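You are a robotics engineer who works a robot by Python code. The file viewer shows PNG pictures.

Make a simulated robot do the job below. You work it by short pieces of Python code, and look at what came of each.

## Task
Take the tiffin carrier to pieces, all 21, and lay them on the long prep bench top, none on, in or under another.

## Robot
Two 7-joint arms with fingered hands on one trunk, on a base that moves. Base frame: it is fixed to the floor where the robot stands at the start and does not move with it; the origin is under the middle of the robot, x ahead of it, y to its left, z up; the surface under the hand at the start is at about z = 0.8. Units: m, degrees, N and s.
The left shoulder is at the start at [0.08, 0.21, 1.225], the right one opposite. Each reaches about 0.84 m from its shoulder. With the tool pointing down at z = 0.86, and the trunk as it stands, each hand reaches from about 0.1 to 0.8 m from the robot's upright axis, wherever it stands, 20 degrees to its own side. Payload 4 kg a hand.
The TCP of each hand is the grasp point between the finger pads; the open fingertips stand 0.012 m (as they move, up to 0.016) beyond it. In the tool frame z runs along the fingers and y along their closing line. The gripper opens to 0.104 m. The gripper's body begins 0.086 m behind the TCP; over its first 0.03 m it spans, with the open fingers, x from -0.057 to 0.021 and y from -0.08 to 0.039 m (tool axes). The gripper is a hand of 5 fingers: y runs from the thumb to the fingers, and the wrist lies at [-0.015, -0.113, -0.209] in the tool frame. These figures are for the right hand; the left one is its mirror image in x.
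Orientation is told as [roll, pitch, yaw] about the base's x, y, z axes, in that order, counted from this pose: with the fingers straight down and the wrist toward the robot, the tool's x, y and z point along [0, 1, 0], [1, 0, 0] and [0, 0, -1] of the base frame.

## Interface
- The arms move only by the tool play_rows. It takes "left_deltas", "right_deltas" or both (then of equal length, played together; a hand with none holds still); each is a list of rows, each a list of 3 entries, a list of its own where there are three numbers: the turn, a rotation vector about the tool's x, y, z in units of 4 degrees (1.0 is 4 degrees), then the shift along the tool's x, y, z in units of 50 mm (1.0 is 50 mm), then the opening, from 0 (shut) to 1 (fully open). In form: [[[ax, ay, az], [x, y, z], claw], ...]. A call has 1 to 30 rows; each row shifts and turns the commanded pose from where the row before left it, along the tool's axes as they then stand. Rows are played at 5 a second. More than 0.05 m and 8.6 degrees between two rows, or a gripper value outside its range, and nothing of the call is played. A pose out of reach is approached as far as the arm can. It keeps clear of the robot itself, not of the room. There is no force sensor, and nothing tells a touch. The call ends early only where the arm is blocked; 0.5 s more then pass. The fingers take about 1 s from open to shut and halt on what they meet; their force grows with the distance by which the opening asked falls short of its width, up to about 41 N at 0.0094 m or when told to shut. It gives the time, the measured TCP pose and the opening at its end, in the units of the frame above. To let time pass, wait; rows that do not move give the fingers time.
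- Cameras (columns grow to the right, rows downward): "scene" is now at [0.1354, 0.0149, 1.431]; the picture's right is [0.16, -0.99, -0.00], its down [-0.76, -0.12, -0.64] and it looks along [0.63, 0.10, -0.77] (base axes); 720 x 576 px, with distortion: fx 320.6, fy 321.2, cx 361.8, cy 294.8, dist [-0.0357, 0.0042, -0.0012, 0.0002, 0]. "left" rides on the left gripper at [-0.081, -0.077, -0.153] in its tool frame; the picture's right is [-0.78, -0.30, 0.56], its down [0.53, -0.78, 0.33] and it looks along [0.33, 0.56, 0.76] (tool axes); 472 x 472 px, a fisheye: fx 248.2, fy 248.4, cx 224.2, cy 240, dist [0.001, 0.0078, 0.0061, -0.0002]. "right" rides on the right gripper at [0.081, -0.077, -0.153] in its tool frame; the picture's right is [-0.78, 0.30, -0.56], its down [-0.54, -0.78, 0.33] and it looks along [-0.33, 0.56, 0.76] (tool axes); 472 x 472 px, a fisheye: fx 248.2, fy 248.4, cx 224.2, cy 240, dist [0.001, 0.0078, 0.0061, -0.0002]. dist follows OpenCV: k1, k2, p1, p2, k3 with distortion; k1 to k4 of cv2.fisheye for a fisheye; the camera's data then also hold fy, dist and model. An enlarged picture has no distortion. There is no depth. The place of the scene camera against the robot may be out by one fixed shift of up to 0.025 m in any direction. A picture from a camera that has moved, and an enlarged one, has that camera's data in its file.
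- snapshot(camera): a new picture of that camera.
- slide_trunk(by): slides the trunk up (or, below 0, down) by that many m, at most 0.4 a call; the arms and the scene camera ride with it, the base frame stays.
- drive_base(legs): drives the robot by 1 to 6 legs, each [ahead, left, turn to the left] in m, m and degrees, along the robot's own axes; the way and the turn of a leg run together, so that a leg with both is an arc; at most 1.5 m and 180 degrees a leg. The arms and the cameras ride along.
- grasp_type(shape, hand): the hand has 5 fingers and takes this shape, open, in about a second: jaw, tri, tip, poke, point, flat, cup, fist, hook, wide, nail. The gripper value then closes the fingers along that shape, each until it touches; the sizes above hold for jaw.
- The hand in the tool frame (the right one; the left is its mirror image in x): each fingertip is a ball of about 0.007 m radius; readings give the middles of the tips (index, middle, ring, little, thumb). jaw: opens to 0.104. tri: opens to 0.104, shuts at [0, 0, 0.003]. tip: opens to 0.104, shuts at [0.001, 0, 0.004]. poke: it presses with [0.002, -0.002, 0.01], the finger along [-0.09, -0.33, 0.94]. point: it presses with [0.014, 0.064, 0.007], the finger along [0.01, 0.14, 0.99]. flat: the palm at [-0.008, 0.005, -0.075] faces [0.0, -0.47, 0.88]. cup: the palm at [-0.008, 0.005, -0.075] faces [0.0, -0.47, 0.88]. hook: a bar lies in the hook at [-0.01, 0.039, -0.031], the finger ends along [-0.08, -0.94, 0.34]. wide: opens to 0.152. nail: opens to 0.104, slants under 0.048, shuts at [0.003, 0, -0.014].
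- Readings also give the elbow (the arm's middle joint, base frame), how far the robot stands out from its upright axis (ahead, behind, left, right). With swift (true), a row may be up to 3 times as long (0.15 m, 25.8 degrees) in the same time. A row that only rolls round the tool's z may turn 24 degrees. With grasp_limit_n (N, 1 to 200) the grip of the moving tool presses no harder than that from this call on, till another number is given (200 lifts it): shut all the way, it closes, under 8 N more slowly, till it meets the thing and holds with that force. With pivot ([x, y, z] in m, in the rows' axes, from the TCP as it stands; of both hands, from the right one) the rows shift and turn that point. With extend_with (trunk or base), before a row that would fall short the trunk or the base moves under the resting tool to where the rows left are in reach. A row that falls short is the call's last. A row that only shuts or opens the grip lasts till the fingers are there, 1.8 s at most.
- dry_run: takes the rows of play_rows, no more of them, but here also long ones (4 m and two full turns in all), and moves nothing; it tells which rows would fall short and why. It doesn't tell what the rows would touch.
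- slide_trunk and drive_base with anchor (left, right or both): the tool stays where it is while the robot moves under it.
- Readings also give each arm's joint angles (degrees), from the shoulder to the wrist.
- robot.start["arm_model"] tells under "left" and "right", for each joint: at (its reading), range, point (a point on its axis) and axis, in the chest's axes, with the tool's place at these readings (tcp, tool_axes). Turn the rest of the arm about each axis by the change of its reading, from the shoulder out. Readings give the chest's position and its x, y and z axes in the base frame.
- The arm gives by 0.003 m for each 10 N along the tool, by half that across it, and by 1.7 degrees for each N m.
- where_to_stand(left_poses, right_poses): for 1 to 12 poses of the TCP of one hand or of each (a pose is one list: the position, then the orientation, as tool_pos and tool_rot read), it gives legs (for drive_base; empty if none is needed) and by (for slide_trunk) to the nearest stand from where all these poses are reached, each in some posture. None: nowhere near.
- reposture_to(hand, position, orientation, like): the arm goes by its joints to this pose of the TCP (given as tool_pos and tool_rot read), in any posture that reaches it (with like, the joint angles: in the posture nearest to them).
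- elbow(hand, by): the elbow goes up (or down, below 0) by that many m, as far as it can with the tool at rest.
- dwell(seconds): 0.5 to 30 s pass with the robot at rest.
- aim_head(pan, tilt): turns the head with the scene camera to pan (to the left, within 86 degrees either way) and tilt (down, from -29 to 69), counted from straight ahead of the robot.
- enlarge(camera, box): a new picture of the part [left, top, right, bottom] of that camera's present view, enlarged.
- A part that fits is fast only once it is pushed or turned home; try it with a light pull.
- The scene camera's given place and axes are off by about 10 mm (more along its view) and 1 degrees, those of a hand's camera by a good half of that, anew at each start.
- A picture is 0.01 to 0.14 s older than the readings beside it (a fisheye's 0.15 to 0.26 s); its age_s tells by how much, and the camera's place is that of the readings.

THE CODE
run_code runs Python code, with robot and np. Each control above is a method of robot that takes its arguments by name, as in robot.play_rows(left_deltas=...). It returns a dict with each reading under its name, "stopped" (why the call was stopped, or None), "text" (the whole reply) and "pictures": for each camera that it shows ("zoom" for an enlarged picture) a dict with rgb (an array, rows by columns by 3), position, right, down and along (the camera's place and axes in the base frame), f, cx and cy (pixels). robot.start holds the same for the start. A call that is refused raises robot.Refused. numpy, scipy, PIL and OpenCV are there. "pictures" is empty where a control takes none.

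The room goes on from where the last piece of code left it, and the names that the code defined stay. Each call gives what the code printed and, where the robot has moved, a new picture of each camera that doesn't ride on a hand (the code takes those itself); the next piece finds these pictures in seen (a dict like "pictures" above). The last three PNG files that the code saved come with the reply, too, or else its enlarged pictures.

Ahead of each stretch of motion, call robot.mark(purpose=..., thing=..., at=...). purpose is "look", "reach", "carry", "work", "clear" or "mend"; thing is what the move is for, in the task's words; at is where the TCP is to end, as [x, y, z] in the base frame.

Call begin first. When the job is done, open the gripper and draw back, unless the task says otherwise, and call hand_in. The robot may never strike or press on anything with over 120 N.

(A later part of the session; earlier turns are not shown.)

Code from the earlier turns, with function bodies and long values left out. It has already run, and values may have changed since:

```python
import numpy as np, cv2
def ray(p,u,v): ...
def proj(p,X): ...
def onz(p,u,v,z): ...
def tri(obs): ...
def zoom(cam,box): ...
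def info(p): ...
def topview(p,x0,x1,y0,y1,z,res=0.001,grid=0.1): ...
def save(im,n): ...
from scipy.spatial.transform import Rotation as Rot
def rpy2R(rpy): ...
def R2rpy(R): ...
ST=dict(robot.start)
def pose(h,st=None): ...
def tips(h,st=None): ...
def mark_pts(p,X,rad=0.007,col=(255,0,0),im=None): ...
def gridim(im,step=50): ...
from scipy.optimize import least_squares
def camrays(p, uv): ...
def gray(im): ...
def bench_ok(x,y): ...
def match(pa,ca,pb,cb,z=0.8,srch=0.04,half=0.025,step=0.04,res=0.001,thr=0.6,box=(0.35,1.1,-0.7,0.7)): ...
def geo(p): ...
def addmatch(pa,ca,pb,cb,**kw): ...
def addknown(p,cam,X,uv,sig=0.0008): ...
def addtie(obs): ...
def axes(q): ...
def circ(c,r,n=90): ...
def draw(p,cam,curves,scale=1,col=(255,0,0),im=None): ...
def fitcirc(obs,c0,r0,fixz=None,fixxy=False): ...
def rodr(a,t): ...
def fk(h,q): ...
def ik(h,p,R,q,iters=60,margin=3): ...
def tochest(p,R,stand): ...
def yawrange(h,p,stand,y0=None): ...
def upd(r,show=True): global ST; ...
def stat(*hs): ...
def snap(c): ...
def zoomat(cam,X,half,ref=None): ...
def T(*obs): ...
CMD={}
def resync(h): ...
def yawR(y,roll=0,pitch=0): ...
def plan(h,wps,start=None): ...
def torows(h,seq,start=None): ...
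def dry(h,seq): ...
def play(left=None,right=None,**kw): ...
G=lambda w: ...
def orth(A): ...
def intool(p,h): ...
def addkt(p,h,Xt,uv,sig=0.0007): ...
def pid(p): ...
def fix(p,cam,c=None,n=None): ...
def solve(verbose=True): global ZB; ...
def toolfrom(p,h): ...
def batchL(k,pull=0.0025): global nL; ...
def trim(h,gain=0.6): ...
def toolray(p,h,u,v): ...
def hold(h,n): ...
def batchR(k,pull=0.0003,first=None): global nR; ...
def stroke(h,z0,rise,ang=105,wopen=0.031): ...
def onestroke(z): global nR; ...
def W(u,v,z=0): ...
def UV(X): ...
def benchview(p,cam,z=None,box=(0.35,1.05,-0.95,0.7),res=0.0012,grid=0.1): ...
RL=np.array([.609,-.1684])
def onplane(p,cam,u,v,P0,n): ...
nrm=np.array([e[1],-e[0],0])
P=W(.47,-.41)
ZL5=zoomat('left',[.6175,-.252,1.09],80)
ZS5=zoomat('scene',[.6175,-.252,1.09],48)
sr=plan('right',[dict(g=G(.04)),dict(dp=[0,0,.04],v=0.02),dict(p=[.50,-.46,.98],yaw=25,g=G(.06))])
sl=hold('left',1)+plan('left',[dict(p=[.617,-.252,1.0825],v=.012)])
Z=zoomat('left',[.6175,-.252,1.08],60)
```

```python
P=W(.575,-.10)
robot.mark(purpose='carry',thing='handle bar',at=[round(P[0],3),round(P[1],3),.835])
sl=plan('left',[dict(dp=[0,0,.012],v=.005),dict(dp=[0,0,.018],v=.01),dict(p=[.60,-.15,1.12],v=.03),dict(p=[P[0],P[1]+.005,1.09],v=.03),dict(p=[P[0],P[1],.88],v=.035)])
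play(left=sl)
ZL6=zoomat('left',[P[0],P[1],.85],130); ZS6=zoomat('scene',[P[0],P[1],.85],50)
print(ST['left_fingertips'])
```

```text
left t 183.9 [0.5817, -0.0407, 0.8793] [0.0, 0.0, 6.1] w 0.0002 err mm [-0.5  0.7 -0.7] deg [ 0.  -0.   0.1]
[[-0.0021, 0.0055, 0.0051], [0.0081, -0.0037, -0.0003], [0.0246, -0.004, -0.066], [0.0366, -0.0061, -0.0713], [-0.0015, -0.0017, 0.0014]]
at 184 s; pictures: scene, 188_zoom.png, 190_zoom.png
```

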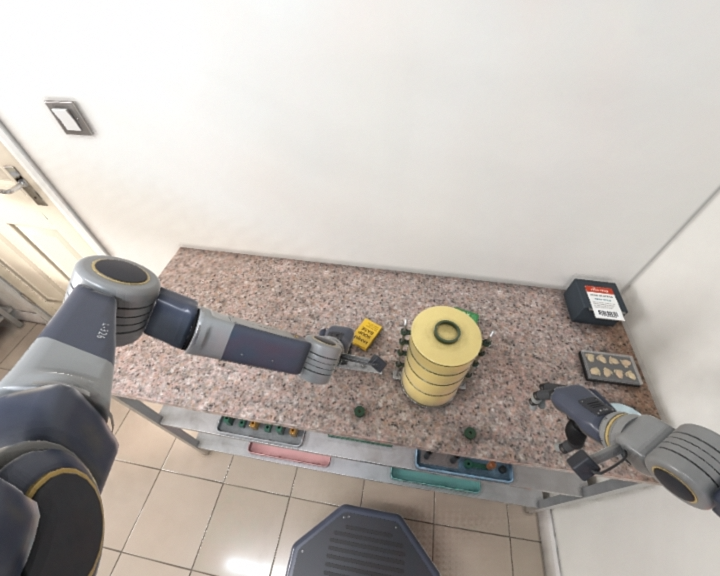

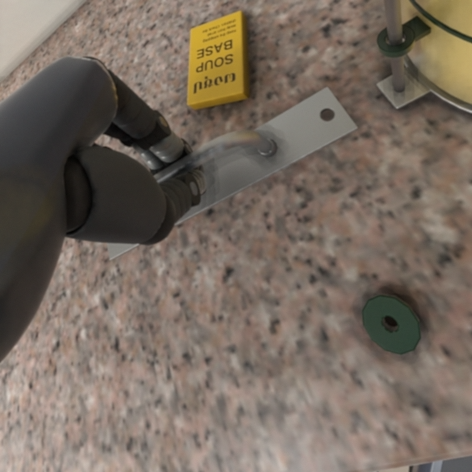

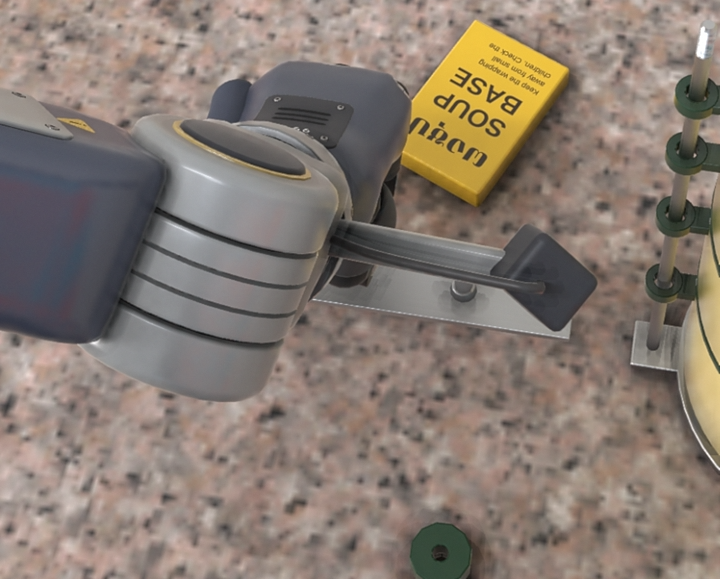

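```python
print(T((ZL6,'left',357,127),(ZS6,'scene',570,337)),T((ZL6,'left',268,148),(ZS6,'scene',464,291)))
for zz in (.85,.848,.846): 
    A_,B_=onz(fix(ZL6,'left'),357,127,zz),onz(fix(ZL6,'left'),110,260,zz); print(A_,B_,np.linalg.norm(A_-B_))
ZS7=zoomat('scene',[.617,-.252,1.03],44); ZS8=zoomat('scene',[.617,-.252,1.03],16); ZR7=zoomat('right',[.617,-.252,1.03],60)
```

```text
(array([ 0.5858, -0.1336,  0.8432]), [0.0011, 0.0011]) (array([ 0.5869, -0.0869,  0.8628]), [0.0007, 0.0007])
[ 0.5827 -0.1325  0.85  ] [0.5635 0.0556 0.85  ] 0.18907057684667888
[ 0.5834 -0.1326  0.848 ] [0.5639 0.0575 0.848 ] 0.1911265662742657
[ 0.5841 -0.1327  0.846 ] [0.5644 0.0595 0.846 ] 0.19318255570185255
at 184 s; pictures: 193_zoom.png, 195_zoom.png, 197_zoom.png
```

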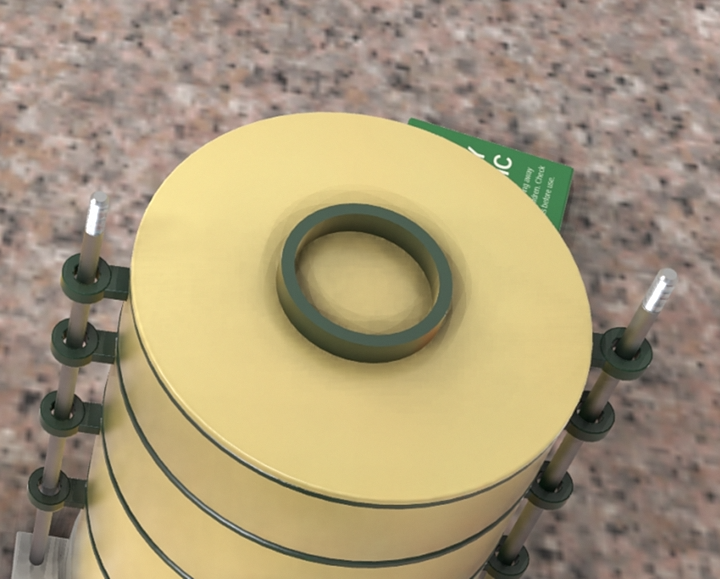

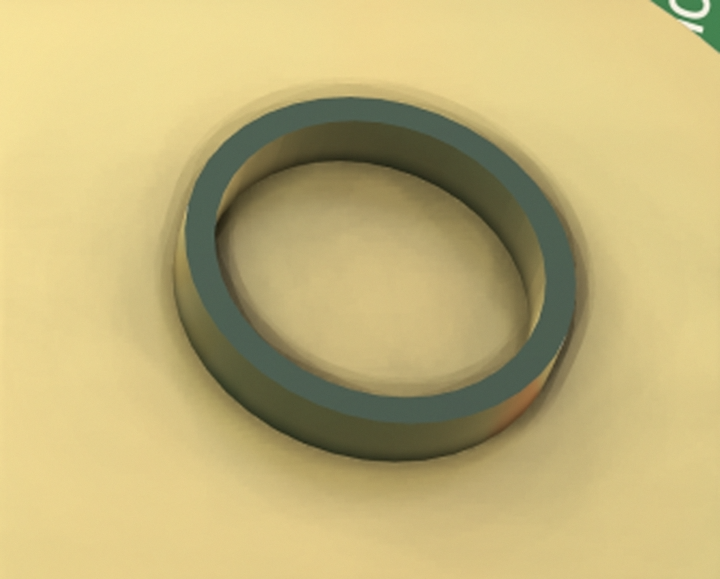

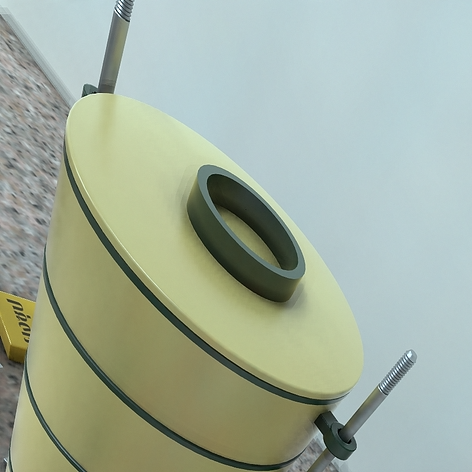

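```python
def fitc(obs,c0,r0,fixz=None,fixr=None,fixxy=False):
    # pixel-space circle fit
    Q=[(fix(p,c),np.array(uv,float)) for p,c,uv in obs]
    def unpack(x):
        x=x.copy()
        if fixz is not None: x[2]=fixz
        if fixr is not None: x[3]=fixr
        if fixxy: x[:2]=c0[:2]
        return x
    def f(x):
        y=unpack(x); out=[]
        for q,uv in Q:
            c=proj(q,circ(y[:3],y[3],721)); dist=np.linalg.norm(y[:3]-q['position'])
            for pt in uv:
                i=np.argmin(np.linalg.norm(c[:-1]-pt,axis=1)); t=c[i+1]-c[i]; t/=np.linalg.norm(t); dd=pt-c[i]
                out.append((dd[0]*t[1]-dd[1]*t[0])*dist/q['f'])
        return np.r_[out,1e-3*(x-np.r_[c0,r0])]
    s=least_squares(f,np.r_[c0,r0],x_scale=0.01,diff_step=1e-5); return unpack(s.x),round(float(np.abs(s.fun).max()),4)
print('ring top',fitc([(ZS8,'scene',[(350,97),(450,118),(540,190),(575,280),(540,370),(400,422),(290,390),(210,310),(186,225),(230,140)]),(ZR7,'right',[(205,166),(240,182),(280,220),(304,265),(292,279),(250,255),(215,215),(198,178)])],[.617,-.252,1.04],.026))
print('ring bottom',fitc([(ZS8,'scene',[(174,275),(200,355),(280,430),(390,461),(490,437)]),(ZR7,'right',[(188,208),(205,243),(240,280),(280,301)])],[.617,-.252,1.03],.026))
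print('lid',fitc([(ZS7,'scene',[(320,112),(220,138),(150,205),(132,270),(430,136),(530,210),(585,300),(592,350),(560,440),(480,487),(380,500),(250,460),(165,370)]),(ZR7,'right',[(100,93),(150,107),(220,153),(300,238),(350,310),(363,360),(330,399),(270,385),(180,310),(100,215),(66,135)])],[.617,-.252,1.03],.072))
print('rim1',fitc([(ZS7,'scene',[(160,372),(250,467),(390,509),(480,495)]),(ZR7,'right',[(66,160),(100,228),(170,312),(250,382),(320,402)])],[.617,-.252,1.03],.072))
print('rim2',fitc([(ZS7,'scene',[(122,370),(170,468),(260,543),(360,565),(460,545)]),(ZR7,'right',[(45,270),(75,340),(140,410),(220,459)])],[.617,-.252,.98],.072))
print('rodR',T((ZS7,'scene',668,274),(ZR7,'right',411,354)))
print('earR',T((ZS7,'scene',627,348),(ZR7,'right',343,434)))
```

```text
ring top (array([ 0.6172, -0.252 ,  1.0377,  0.0257]), 0.001)
ring bottom (array([ 0.6168, -0.2521,  1.0286,  0.0255]), 0.0007)
lid (array([ 0.6165, -0.2524,  1.0262,  0.0706]), 0.0035)
rim1 (array([ 0.616 , -0.2533,  1.0231,  0.0701]), 0.0025)
rim2 (array([ 0.6154, -0.2525,  0.9829,  0.0687]), 0.0018)
rodR (array([ 0.6254, -0.335 ,  1.0582]), [0.0006, 0.0006])
earR (array([ 0.6246, -0.3351,  1.0168]), [0.0009, 0.0009])
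at 184 s; pictures: none, as the robot has not moved
```

```python
P=W(.575,-.10); trim('right')
robot.mark(purpose='carry',thing='handle bar',at=[round(P[0],3),round(P[1],3),.836])
sl=plan('left',[dict(p=[P[0],P[1],.845],v=.012),dict(p=[P[0],P[1],.8355],v=.004)])
sr=plan('right',[dict(p=[.53,-.42,1.075],yaw=22),dict(p=[.58,-.32,1.10],yaw=20),dict(p=[.617,-.252,1.075],yaw=20,g=G(.068))])
print(len(sl),len(sr))
play(left=sl,right=sr)
ZL6=zoomat('left',[P[0],P[1],.82],130); ZR8=zoomat('right',[.617,-.252,1.05],90); ZS8=zoomat('scene',[.617,-.252,1.05],40)
print(ST['right_fingertips'],toolfrom(ZR8,'right')[0])
```

```text
6 9
left t 186.8 [0.584, -0.0418, 0.8356] [-0.1, 0.0, 6.1] w 0.0002 err mm [ 1.8 -0.4  0.1] deg [-0.1 -0.   0.1]
right t 186.8 [0.617, -0.25, 1.0748] [0.2, 0.1, 20.0] w 0.0665 err mm [ 0.   2.  -0.2] deg [ 0.2  0.2 -0. ]
[[0.009, 0.0409, 0.0035], [-0.0095, 0.0412, 0.004], [-0.0246, -0.0073, -0.0561], [-0.0356, -0.008, -0.0625], [0.0007, -0.0419, 0.003]] [ 0.6161 -0.2489  1.0759]
at 187 s; pictures: scene, 200_zoom.png, 202_zoom.png, 204_zoom.png
```

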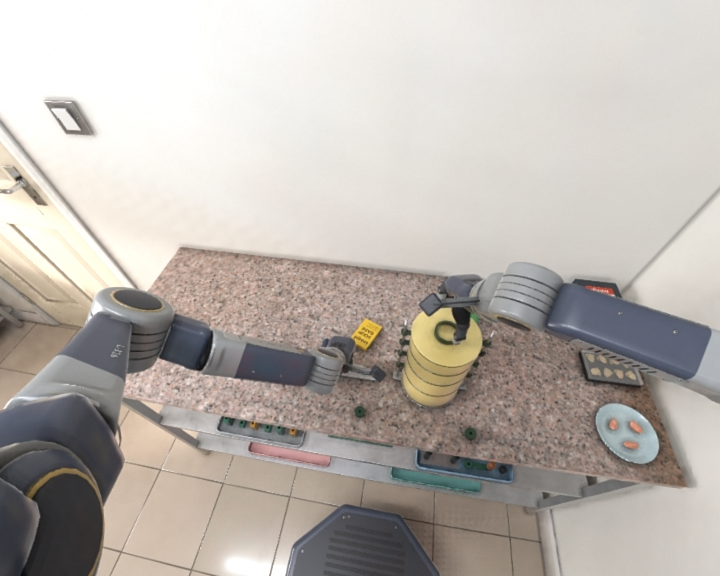

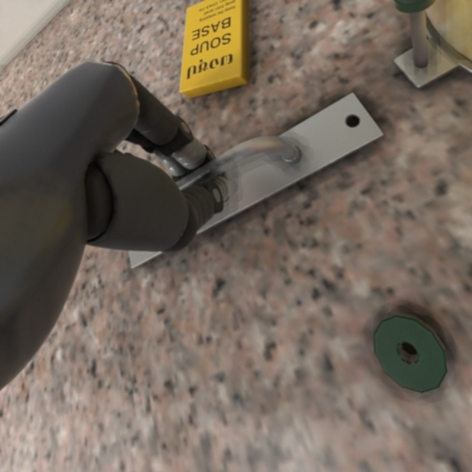

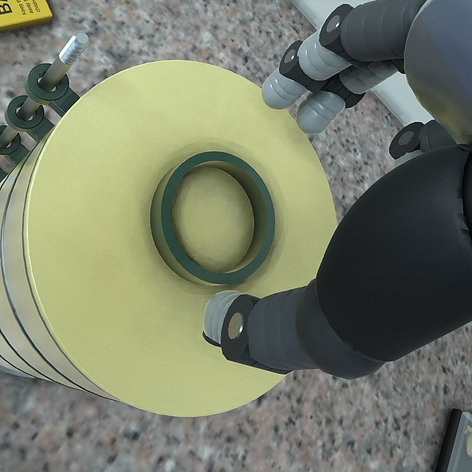

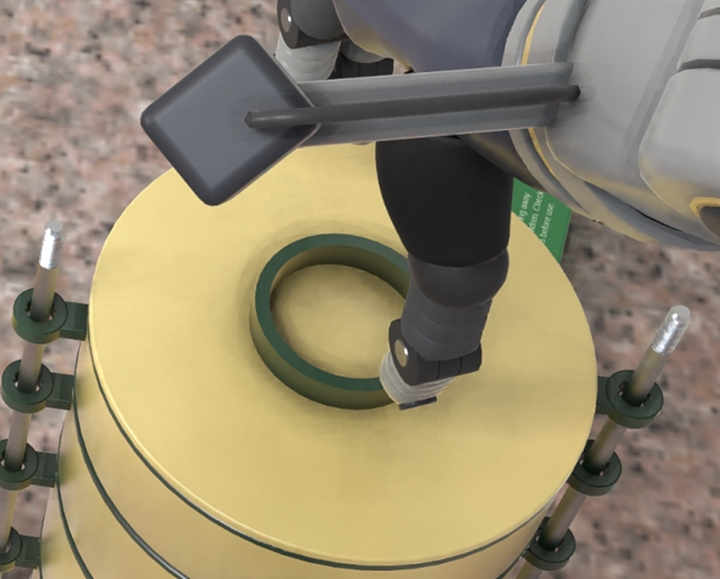

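```python
c,e_=fitc([(ZR8,'right',[(215,151),(250,167),(272,205),(270,245),(250,275),(220,286),(185,269),(164,230),(167,185),(190,158)]),(ZS8,'scene',[(330,234),(280,248),(255,295),(275,350),(330,385),(370,391),(390,245)])],[.617,-.252,1.038],.0257); print(c,e_)
c2,e_=fitc([(ZR8,'right',[(150,215),(157,250),(180,278),(160,180)]),(ZS8,'scene',[(250,320),(275,374),(330,405),(370,408)])],[.617,-.252,1.029],.0257,fixr=c[3]); print(c2,e_)
pp=toolfrom(ZR8,'right')[0]; CMD['right'][0]=0.6*pp+0.2*pose('right')[0]+0.2*CMD['right'][0]; print(CMD['right'][0])
robot.mark(purpose='reach',thing='lid',at=[round(c[0],3),round(c[1],3),1.039])
sl=plan('left',[dict(g=G(.018),n=2),dict(g=G(.036)),dict(dp=[0,0,.04],v=.02),dict(p=[.52,.02,.98],yaw=0)])
zl=c2[2]+0.0102
sr=plan('right',[dict(p=[c[0],c[1],1.05],R=yawR(20)@Rot.from_euler('x',-1.0,degrees=True).as_matrix(),v=.013,g=G(.064)),dict(p=[c[0],c[1],zl],v=.005)])
print(sr[-1][1]@np.array([0,-.033,0]))
```

```text
[ 0.6151 -0.2507  1.041   0.0256] 0.0014
[ 0.6127 -0.2503  1.0355  0.0256] 0.0014
[ 0.6165 -0.2498  1.0755]
[-0.031  -0.0113 -0.0006]
at 187 s; pictures: none, as the robot has not moved
```

```python
c,e_=fitc([(ZR8,'right',[(215,151),(250,167),(272,205),(270,245),(250,275),(220,286),(185,269),(164,230),(167,185),(190,158)])],[.617,-.252,1.038],.0257,fixz=1.039); print(c,e_)
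CMD['right'][0]=np.array([pp[0],pp[1],1.0755])
sr=plan('right',[dict(p=[c[0],c[1],1.05],R=yawR(20)@Rot.from_euler('x',-1.0,degrees=True).as_matrix(),v=.013,g=G(.064)),dict(p=[c[0],c[1],1.0388],v=.005)])
play(left=sl,right=sr)
play(right=plan('right',[dict(g=0)]),grasp_limit_n=14)
print(ST['right_fingertips'])
ZR8=zoomat('right',[.617,-.252,1.04],60); ZS8=zoomat('scene',[.617,-.252,1.04],24)
```

```text
[ 0.6157 -0.2508  1.039   0.0258] 0.0007
left t 189.1 [0.5207, 0.0219, 0.9807] [-0.3, -0.4, 0.1] w 0.0359 err mm [0.7 1.9 0.7] deg [-0.3 -0.4  0.1]
right t 189.1 [0.6155, -0.2525, 1.0388] [0.1, -0.7, 20.1] w 0.0636 err mm [-0.2 -1.7  0. ] deg [-0.   0.3  0.1]
right t 189.8 [0.6172, -0.2525, 1.0388] [0.2, -0.7, 20.1] w 0.0511 err mm [ 1.5 -1.7  0. ] deg [0.1 0.4 0.1]
[[0.0088, 0.0323, 0.0034], [-0.0084, 0.0325, 0.004], [-0.0253, -0.007, -0.0553], [-0.0375, -0.0078, -0.0621], [-0.0002, -0.0344, 0.0028]]
at 190 s; pictures: scene, 209_zoom.png, 211_zoom.png
```

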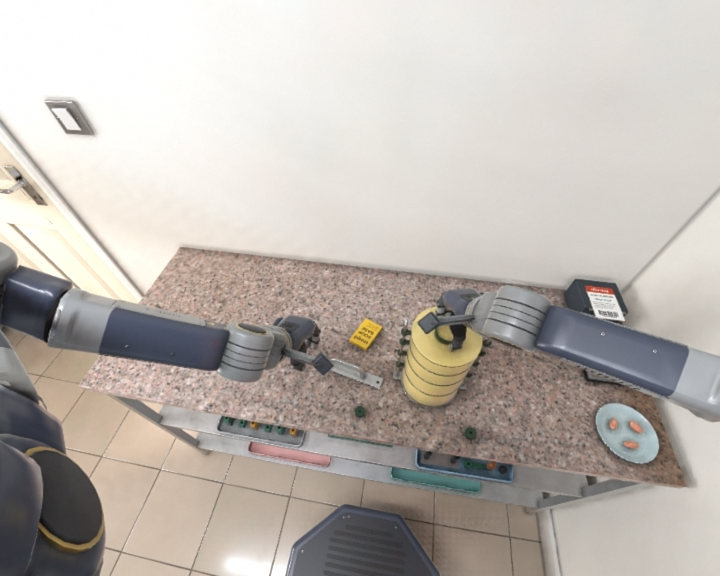

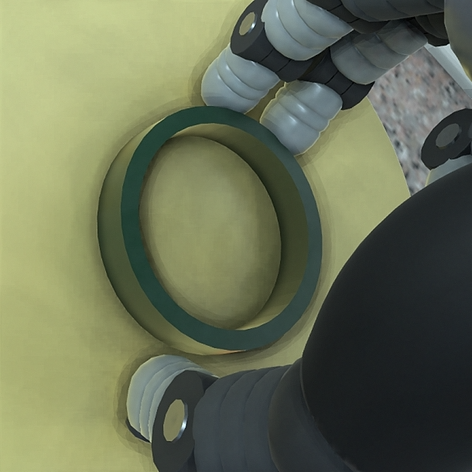

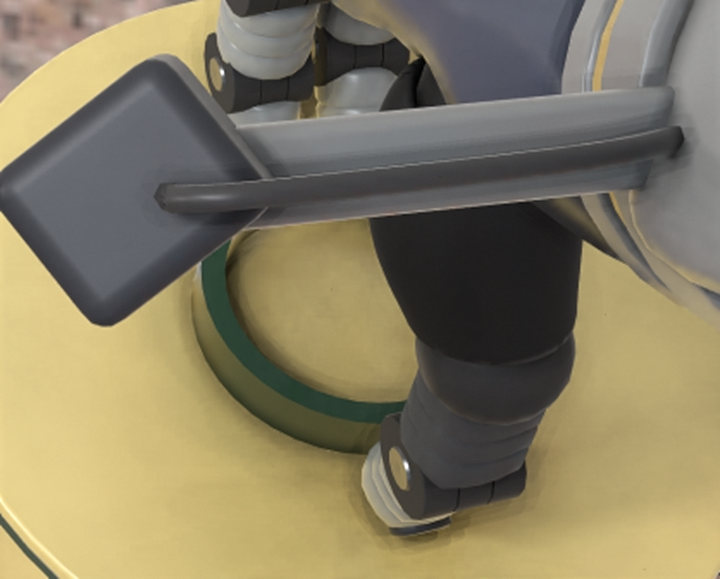

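```python
play(right=plan('right',[dict(dp=[0,0,.001]),dict(n=2)]))
print(ST['right_fingertips'])
ZR8=zoomat('right',[.617,-.252,1.04],60)
```

```text
right t 191.6 [0.6157, -0.253, 1.0391] [0.2, -0.7, 20.1] w 0.0448 err mm [-0.  -2.2 -0.7] deg [0.1 0.4 0.1]
[[0.0091, 0.0318, 0.0043], [-0.0084, 0.0325, 0.004], [-0.0252, -0.0058, -0.0642], [-0.037, -0.0057, -0.0703], [0.0001, -0.0285, 0.0031]]
at 192 s; pictures: scene, 215_zoom.png
```

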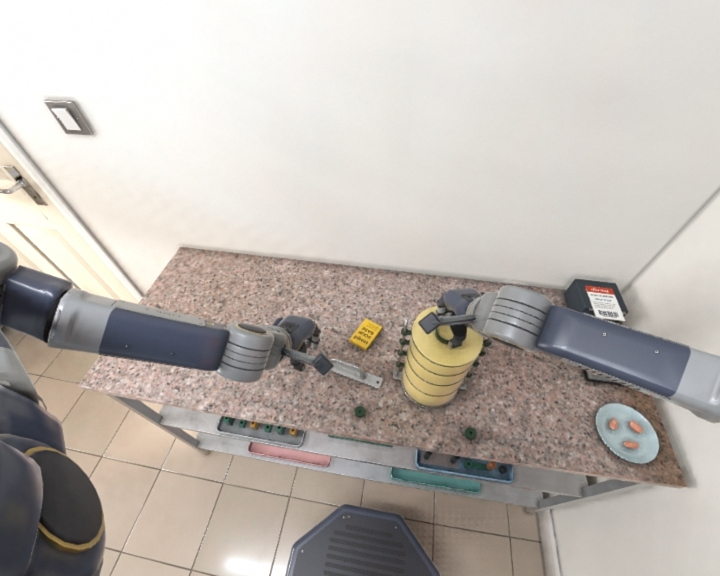

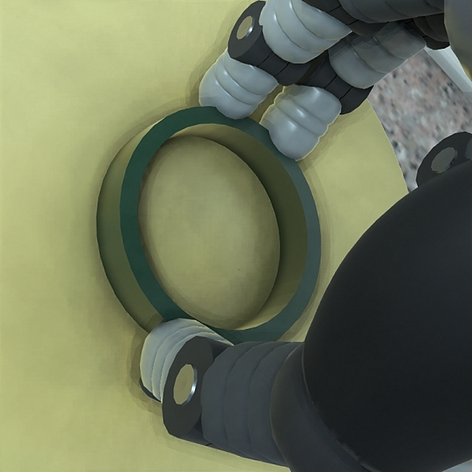

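```python
P=W(.70,-.575)
robot.mark(purpose='carry',thing='lid',at=[round(P[0],3),round(P[1],3),.82])
play(right=plan('right',[dict(dp=[0,0,.006],v=.003),dict(dp=[0,0,.014],v=.005)]))
print(ST['right_fingertips'])
ZR8=zoomat('right',[.617,-.252,1.04],110); ZS8=zoomat('scene',[.617,-.252,1.04],44)
```

```text
right t 193.0 [0.6173, -0.2523, 1.0591] [0.1, -0.8, 20.0] w 0.0448 err mm [ 1.6 -1.5 -0.7] deg [0.  0.2 0. ]
[[0.0091, 0.0318, 0.0043], [-0.0084, 0.0325, 0.004], [-0.0253, -0.0041, -0.0657], [-0.037, -0.0057, -0.0703], [0.0001, -0.0285, 0.0031]]
at 193 s; pictures: scene, 219_zoom.png, 221_zoom.png
```

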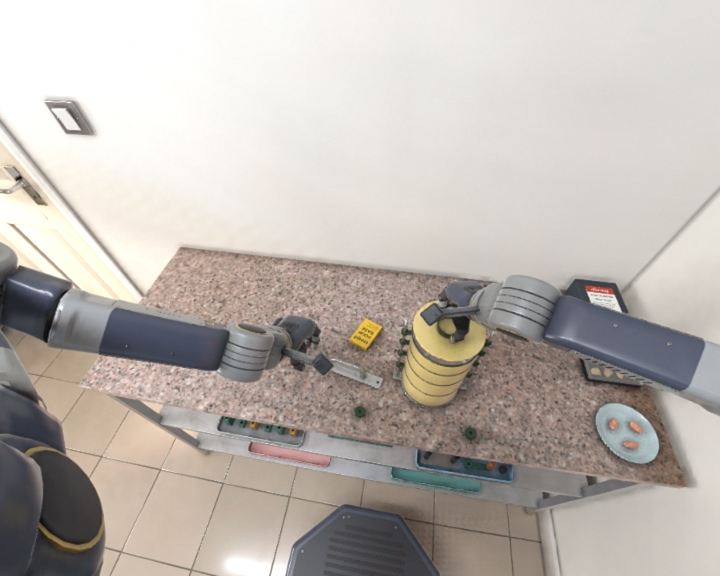

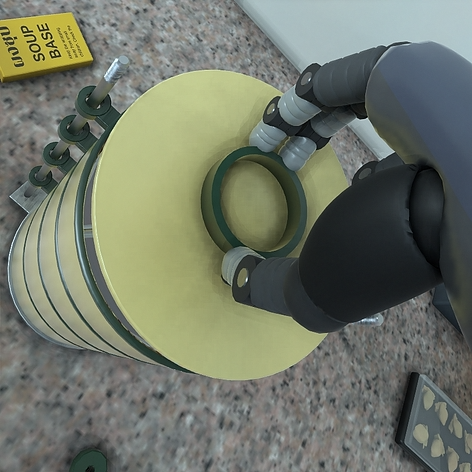

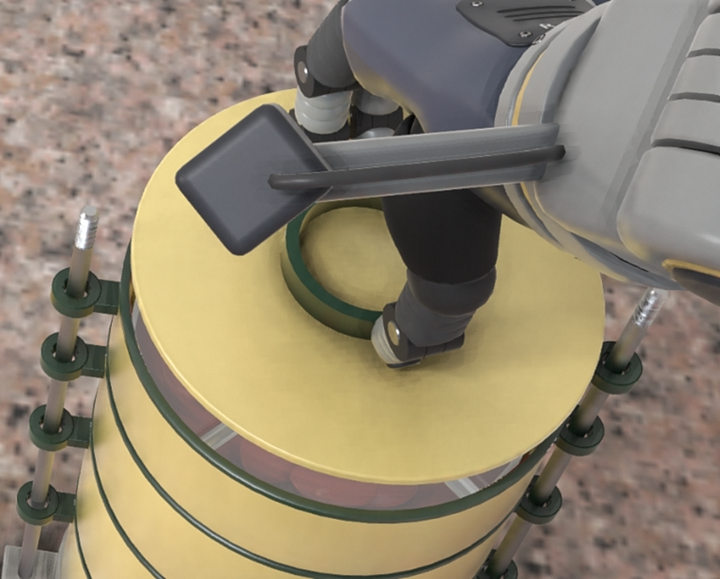

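```python
sr=plan('right',[dict(p=[.617,-.252,1.10],v=.014),dict(p=[.635,-.30,1.11],v=.025),dict(p=[.70,-.47,1.09],yaw=12,v=.035),dict(p=[P[0],P[1],1.0],yaw=6,v=.035),dict(p=[P[0],P[1],.86],v=.035)])
r=dry('right',sr)
```

```text
every row is in reach
right fingertips at the last pose, as now bent (base frame): [[0.785, -0.492, 0.855], [0.788, -0.51, 0.855], [0.753, -0.529, 0.924], [0.753, -0.541, 0.929], [0.727, -0.507, 0.856]]
at 193 s; pictures: scene
```

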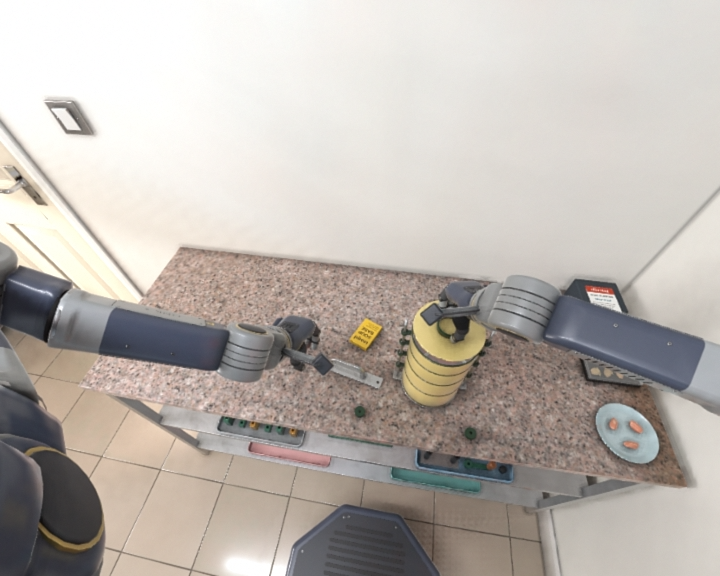

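```python
play(right=sr)
ZS9=zoomat('scene',[.617,-.252,1.02],44); ZR9=zoomat('right',[P[0],P[1],.85],130); ZS10=zoomat('scene',[P[0],P[1],.85],40)
```

```text
right t 198.0 [0.7555, -0.5035, 0.8592] [-0.2, 0.3, 6.1] w 0.0447 err mm [ 1.  -2.2 -0.8] deg [-0.2  0.3  0.1]
at 198 s; pictures: scene, 227_zoom.png, 229_zoom.png, 231_zoom.png
```

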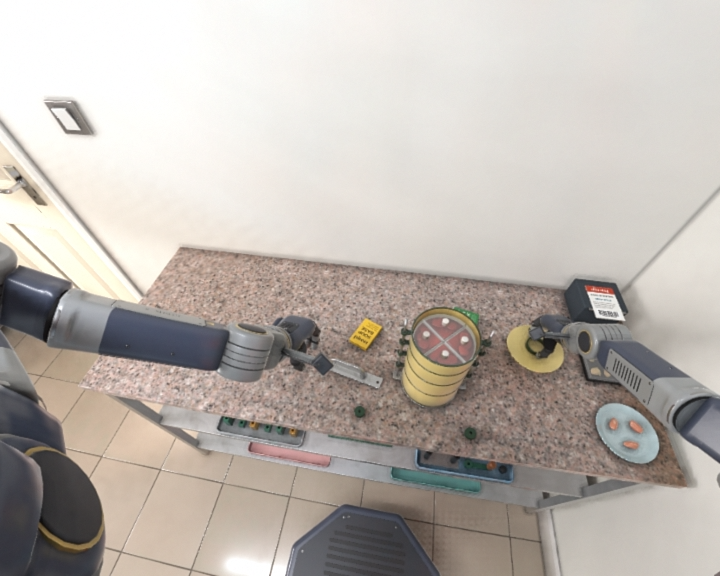

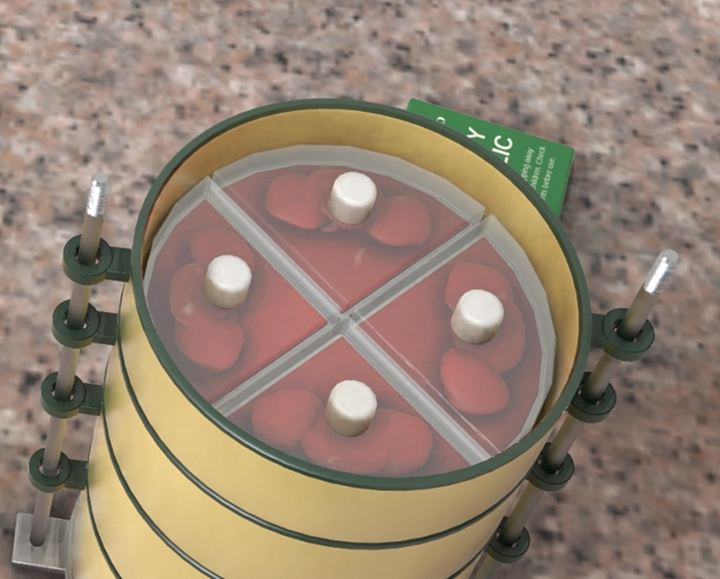

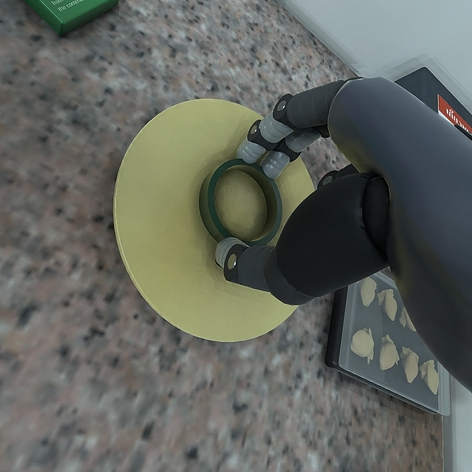

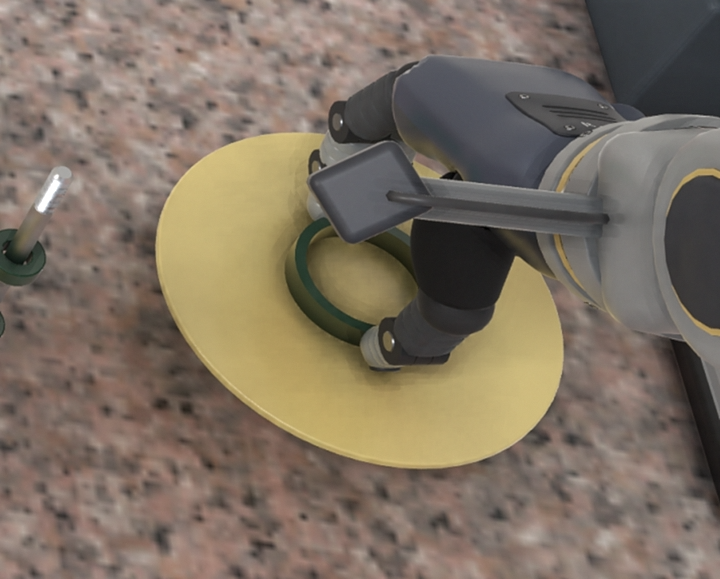

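```python
a=zoom('scene',[412,312,452,344]); b=zoom('scene',[440,322,480,354]); c=zoom('scene',[420,336,460,368])
```

```text
at 198 s; pictures: 233_zoom.png, 234_zoom.png, 235_zoom.png
```

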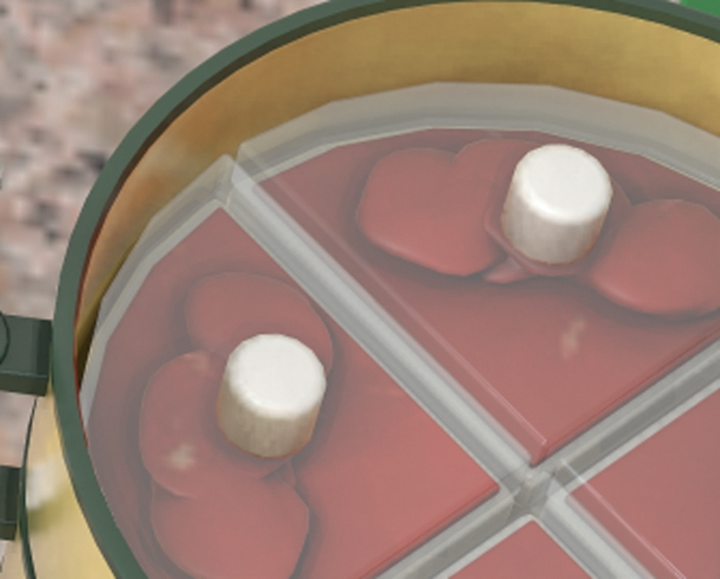

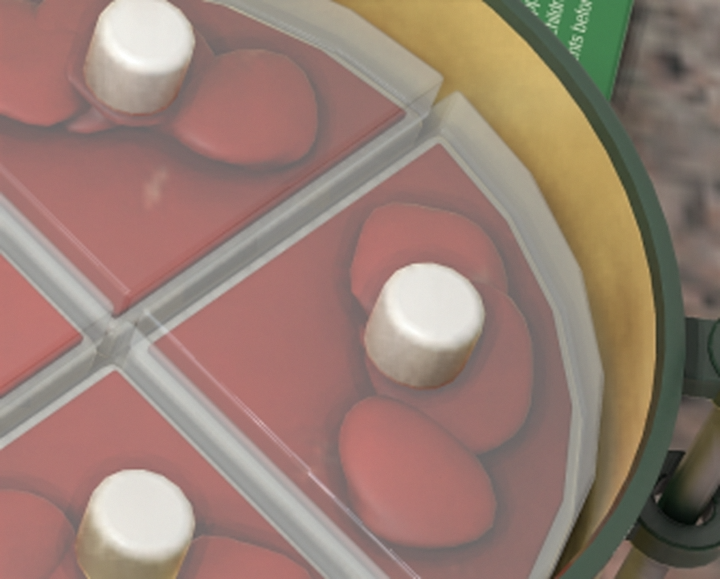

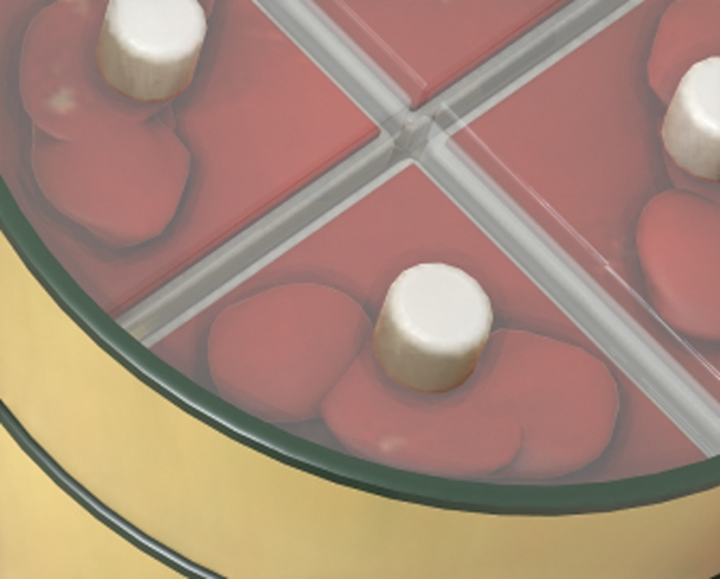

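```python
print(toolfrom(ZR9,'right')[0],CMD['right'][0])
trim('left')
sr=plan('right',[dict(p=[P[0],P[1],.83],v=.012),dict(p=[P[0],P[1],.8195],v=.004)])
play(right=sr)
ZR9=zoomat('right',[P[0],P[1],.81],130); print(toolfrom(ZR9,'right')[0],ST['right_fingertips'])
```

```text
[ 0.7543 -0.5037  0.859 ] [ 0.7545 -0.5013  0.86  ]
right t 199.5 [0.7571, -0.5025, 0.819] [-0.1, 0.2, 6.1] w 0.0444 err mm [ 2.6 -1.2 -0.5] deg [-0.1  0.2  0.1]
[ 0.7562 -0.5036  0.8189] [[0.0091, 0.0318, 0.0043], [-0.0087, 0.0311, 0.0037], [-0.0253, -0.0041, -0.0657], [-0.037, -0.0057, -0.0703], [0.0001, -0.0285, 0.0031]]
at 199 s; pictures: scene, 238_zoom.png
```

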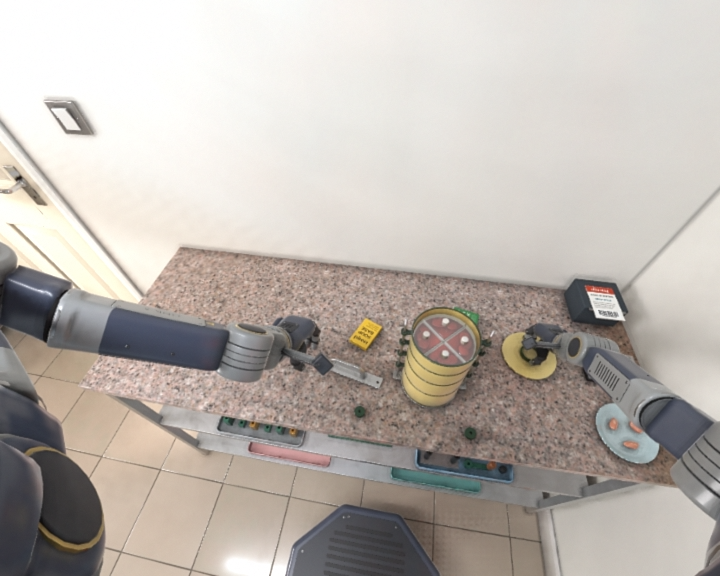

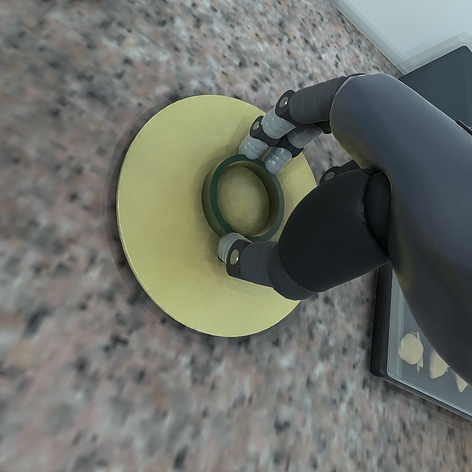

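```python
q=fix(ZS9,'scene')
pegpx={'back':(353,186),'left':(228,270),'right':(478,304),'front':(352,395)}
rim,e_=fitc([(ZS9,'scene',[(335,99),(230,120),(160,180),(132,260),(420,111),(500,153),(565,230),(592,330),(565,420),(490,468),(390,484),(290,464),(190,395),(145,325)])],[.617,-.252,1.025],.071,fixz=1.025); print(rim,e_)
for z in (1.016,1.018,1.02,1.022):
    Ps={k:onz(q,*v,z) for k,v in pegpx.items()}; c=np.mean(list(Ps.values()),0); print(z,c,[round(np.linalg.norm(p-c),4) for p in Ps.values()],[round(np.degrees(np.arctan2(*(p-c)[1::-1])),1) for p in Ps.values()])
for z in (1.006,1.008,1.01): print('apex',onz(q,343,316,z), 'pegbase',onz(q,349,420,z))
print(ST['left_joint angles'],ST['right_joint angles'])
```

```text
[ 0.6169 -0.253   1.025   0.0703] 0.0014
1.016 [ 0.6194 -0.2517  1.016 ] [np.float64(0.0389), np.float64(0.0389), np.float64(0.0388), np.float64(0.0388)] [np.float64(5.5), np.float64(95.7), np.float64(-84.5), np.float64(-174.3)]
1.018 [ 0.618  -0.2515  1.018 ] [np.float64(0.0388), np.float64(0.0387), np.float64(0.0386), np.float64(0.0387)] [np.float64(5.5), np.float64(95.7), np.float64(-84.5), np.float64(-174.3)]
1.02 [ 0.6167 -0.2512  1.02  ] [np.float64(0.0386), np.float64(0.0386), np.float64(0.0385), np.float64(0.0385)] [np.float64(5.5), np.float64(95.7), np.float64(-84.5), np.float64(-174.3)]
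1.022 [ 0.6153 -0.251   1.022 ] [np.float64(0.0385), np.float64(0.0385), np.float64(0.0384), np.float64(0.0384)] [np.float64(5.5), np.float64(95.7), np.float64(-84.5), np.float64(-174.3)]
apex [ 0.6144 -0.2512  1.006 ] pegbase [ 0.5779 -0.2569  1.006 ]
apex [ 0.6131 -0.251   1.008 ] pegbase [ 0.5767 -0.2566  1.008 ]
apex [ 0.6118 -0.2507  1.01  ] pegbase [ 0.5755 -0.2563  1.01  ]
[50.7, 82.9, -132.0, 112.5, 16.3, -49.8, 97.0] [42.3, 53.1, -97.7, 31.5, 80.7, -18.5, -9.0]
at 199 s; pictures: none, as the robot has not moved
```

```python
PEG={k:onz(q,*v,1.0197) for k,v in pegpx.items()}; print(PEG)
trim('right')
robot.mark(purpose='reach',thing='first quarter tub',at=[round(PEG['right'][0],3),round(PEG['right'][1],3),1.018])
sr=plan('right',[dict(g=G(.066)),dict(dp=[0,0,.04],v=.02),dict(p=[.62,-.55,.97],yaw=10,g=G(.03))])
sl=plan('left',[dict(p=[.54,-.07,1.08],yaw=0),dict(p=[.59,-.20,1.10]),dict(p=[PEG['right'][0],PEG['right'][1],1.085],g=G(.026)),dict(p=[PEG['right'][0],PEG['right'][1],1.05],v=.02)])
play(left=sl,right=sr)
ZL=zoomat('left',PEG['right']+[0,0,.01],70); ZS=zoomat('scene',[.617,-.252,1.03],40); a=zoomat('right',W(.70,-.575,.81),60)
print(ST['left_fingertips'],toolfrom(ZL,'left')[0])
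```

```text
{'back': array([ 0.6554, -0.2475,  1.0197]), 'left': array([ 0.6131, -0.2128,  1.0197]), 'right': array([ 0.6206, -0.2896,  1.0197]), 'front': array([ 0.5785, -0.255 ,  1.0197])}
left t 203.1 [0.6221, -0.2878, 1.0506] [-0.1, -0.2, 0.3] w 0.0268 err mm [1.5 1.8 0.6] deg [-0.1 -0.2  0.3]
right t 203.1 [0.6189, -0.5523, 0.9699] [0.1, 0.1, 9.8] w 0.0294 err mm [-1.1 -2.3 -0.1] deg [ 0.1  0.1 -0.2]
[[-0.0076, 0.0199, 0.0023], [0.0096, 0.0195, 0.004], [0.0245, -0.0073, -0.0564], [0.0363, -0.0077, -0.0621], [0.0002, -0.0206, 0.0033]] [ 0.621  -0.2884  1.0502]
at 203 s; pictures: scene, 242_zoom.png, 244_zoom.png, 246_zoom.png
```

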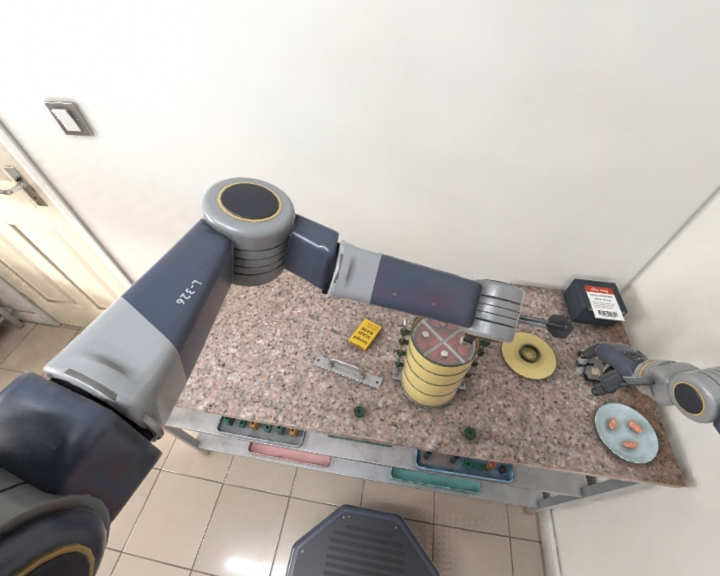

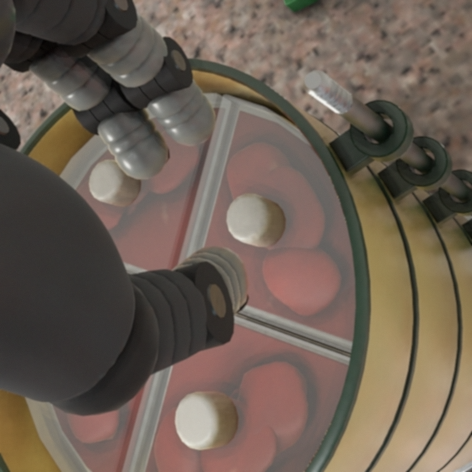

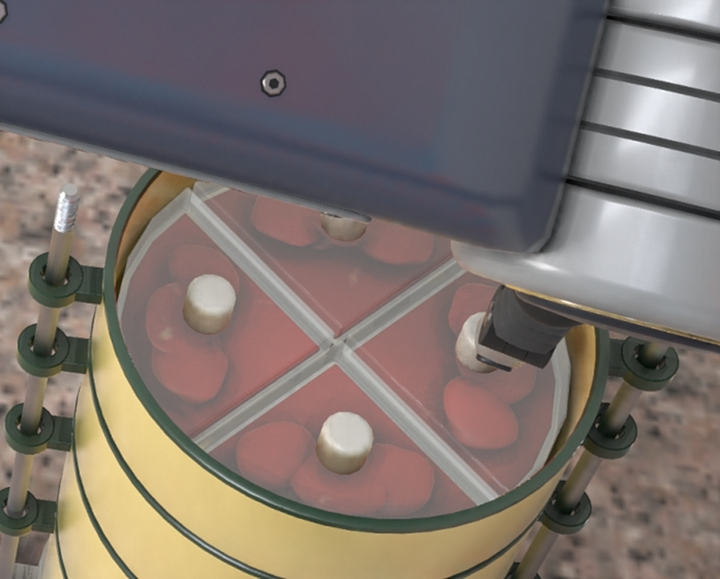

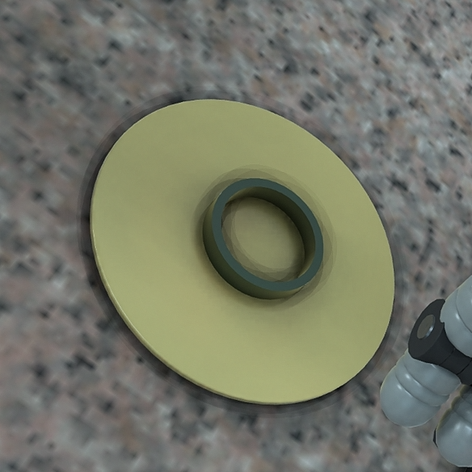

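```python
for k,uv in (('right',(246,219)),('front',(196,420)),('back',(108,182))):
    print(k,T((ZL,'left',*uv),(ZS9,'scene',*pegpx[k])),onz(fix(ZL,'left'),*uv,1.0197))
X=onz(fix(ZL,'left'),246,219,1.0197); pp=toolfrom(ZL,'left')[0]; print(X-pp)
```

```text
right (array([ 0.6208, -0.2897,  1.0193]), [0.0001, 0.0001]) [ 0.6206 -0.2899  1.0197]
front (array([ 0.5794, -0.2552,  1.0184]), [0.0, 0.0]) [ 0.5792 -0.256   1.0197]
back (array([ 0.656 , -0.2479,  1.0177]), [0.0007, 0.0007]) [ 0.6541 -0.2495  1.0197]
[-0.0004 -0.0016 -0.0305]
at 203 s; pictures: none, as the robot has not moved
```

```python
CMD['left'][0]=pp.copy()
X=np.array([.6207-.0012,-.2898,1.0172])
play(left=plan('left',[dict(p=X+[0,0,.012],v=.012),dict(p=X,v=.005),dict(g=0),dict(n=2)]),grasp_limit_n=12)
print(ST['left_fingertips'])
a=zoomat('left',X,40)
robot.mark(purpose='carry',thing='first quarter tub',at=np.round(W(.48,.05,.85),3).tolist())
play(left=plan('left',[dict(dp=[0,0,.006],v=.003),dict(dp=[0,0,.014],v=.007)]))
print(ST['left_fingertips'])
ZL=zoomat('left',X+[0,0,.01],70); ZS=zoomat('scene',[.617,-.252,1.03],40)
```

```text
left t 206.0 [0.6189, -0.2915, 1.0182] [0.0, -0.2, 0.3] w 0.0059 err mm [-0.6 -1.7  1. ] deg [ 0.  -0.2  0.3]
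[[-0.0087, 0.0091, 0.0038], [0.0096, 0.0086, 0.003], [0.0249, -0.0074, -0.0571], [0.0357, -0.0088, -0.0644], [0.0006, -0.0123, 0.003]]
left t 207.3 [0.6192, -0.2902, 1.037] [-0.1, -0.1, 0.3] w 0.0066 err mm [-0.3 -0.4 -0.2] deg [-0.1 -0.1  0.3]
[[-0.0087, 0.0091, 0.0038], [0.0096, 0.0086, 0.003], [0.025, -0.0053, -0.0653], [0.0372, -0.0061, -0.0706], [0.0006, -0.0123, 0.003]]
at 207 s; pictures: scene, 250_zoom.png, 253_zoom.png, 255_zoom.png
```

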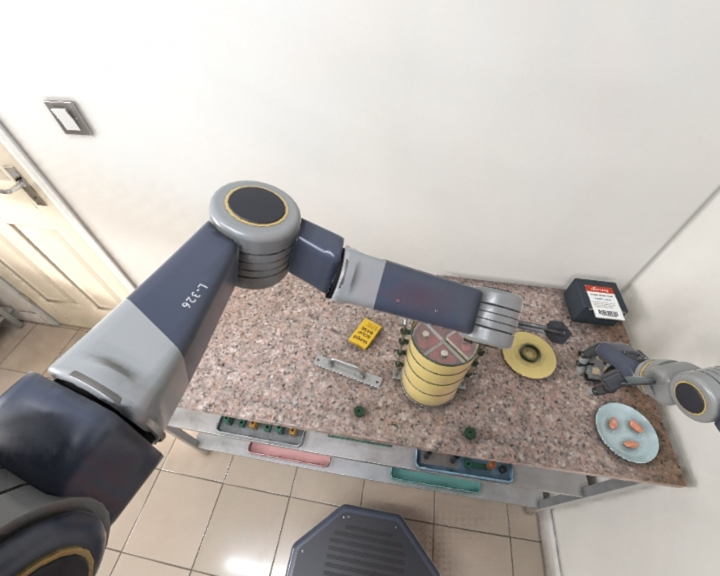

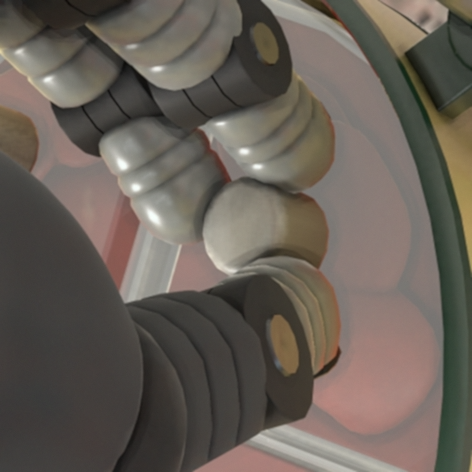

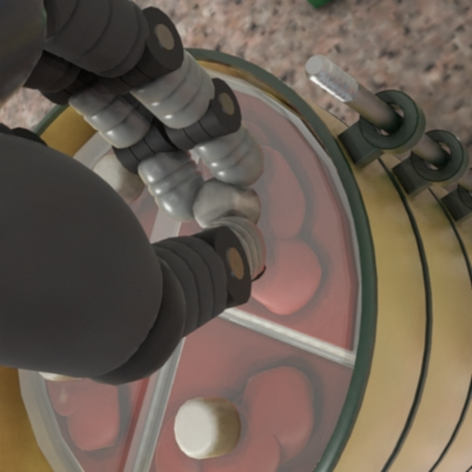

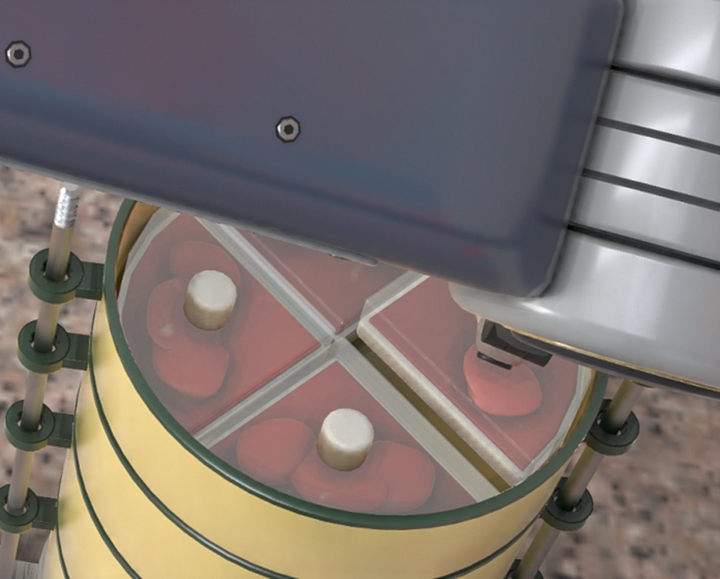

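```python
trim('right')
P=W(.487,-.045); PL=PEG['left']
sl=plan('left',[dict(p=[X[0],X[1],1.09],v=.02),dict(p=W(.51,-.28,1.10),v=.035),dict(p=W(.485,-.13,1.08),yaw=3),dict(p=W(.487,-.045,.99),yaw=6),dict(p=W(.487,-.045,.875))])
sr=plan('right',[dict(p=[.61,-.45,1.07],yaw=12),dict(p=[.61,-.33,1.11]),dict(p=[PL[0],PL[1],1.09],g=G(.026)),dict(p=[PL[0],PL[1],1.05],v=.02)])
print(len(sl),len(sr)); dry('left',sl); dry('right',sr)
```

```text
18 13
every row is in reach
left fingertips at the last pose, as now bent (base frame): [[0.499, -0.005, 0.87], [0.496, 0.012, 0.871], [0.481, 0.027, 0.939], [0.479, 0.039, 0.944], [0.478, 0.001, 0.871]]
right hand would fall short: row 9, 10, 11, 12, 13 (row 9: the arm would meet the other arm; short by 0.015 m and 0.0 degrees; the last pose is in reach with the trunk moved by -0.15 m; with extend_with the robot looks for a place from which the rows are in reach)
right fingertips at the last pose, as now bent (base frame): [[0.631, -0.202, 1.046], [0.635, -0.219, 1.046], [0.61, -0.241, 1.106], [0.611, -0.252, 1.112], [0.589, -0.22, 1.047]]
at 207 s; pictures: scene
```

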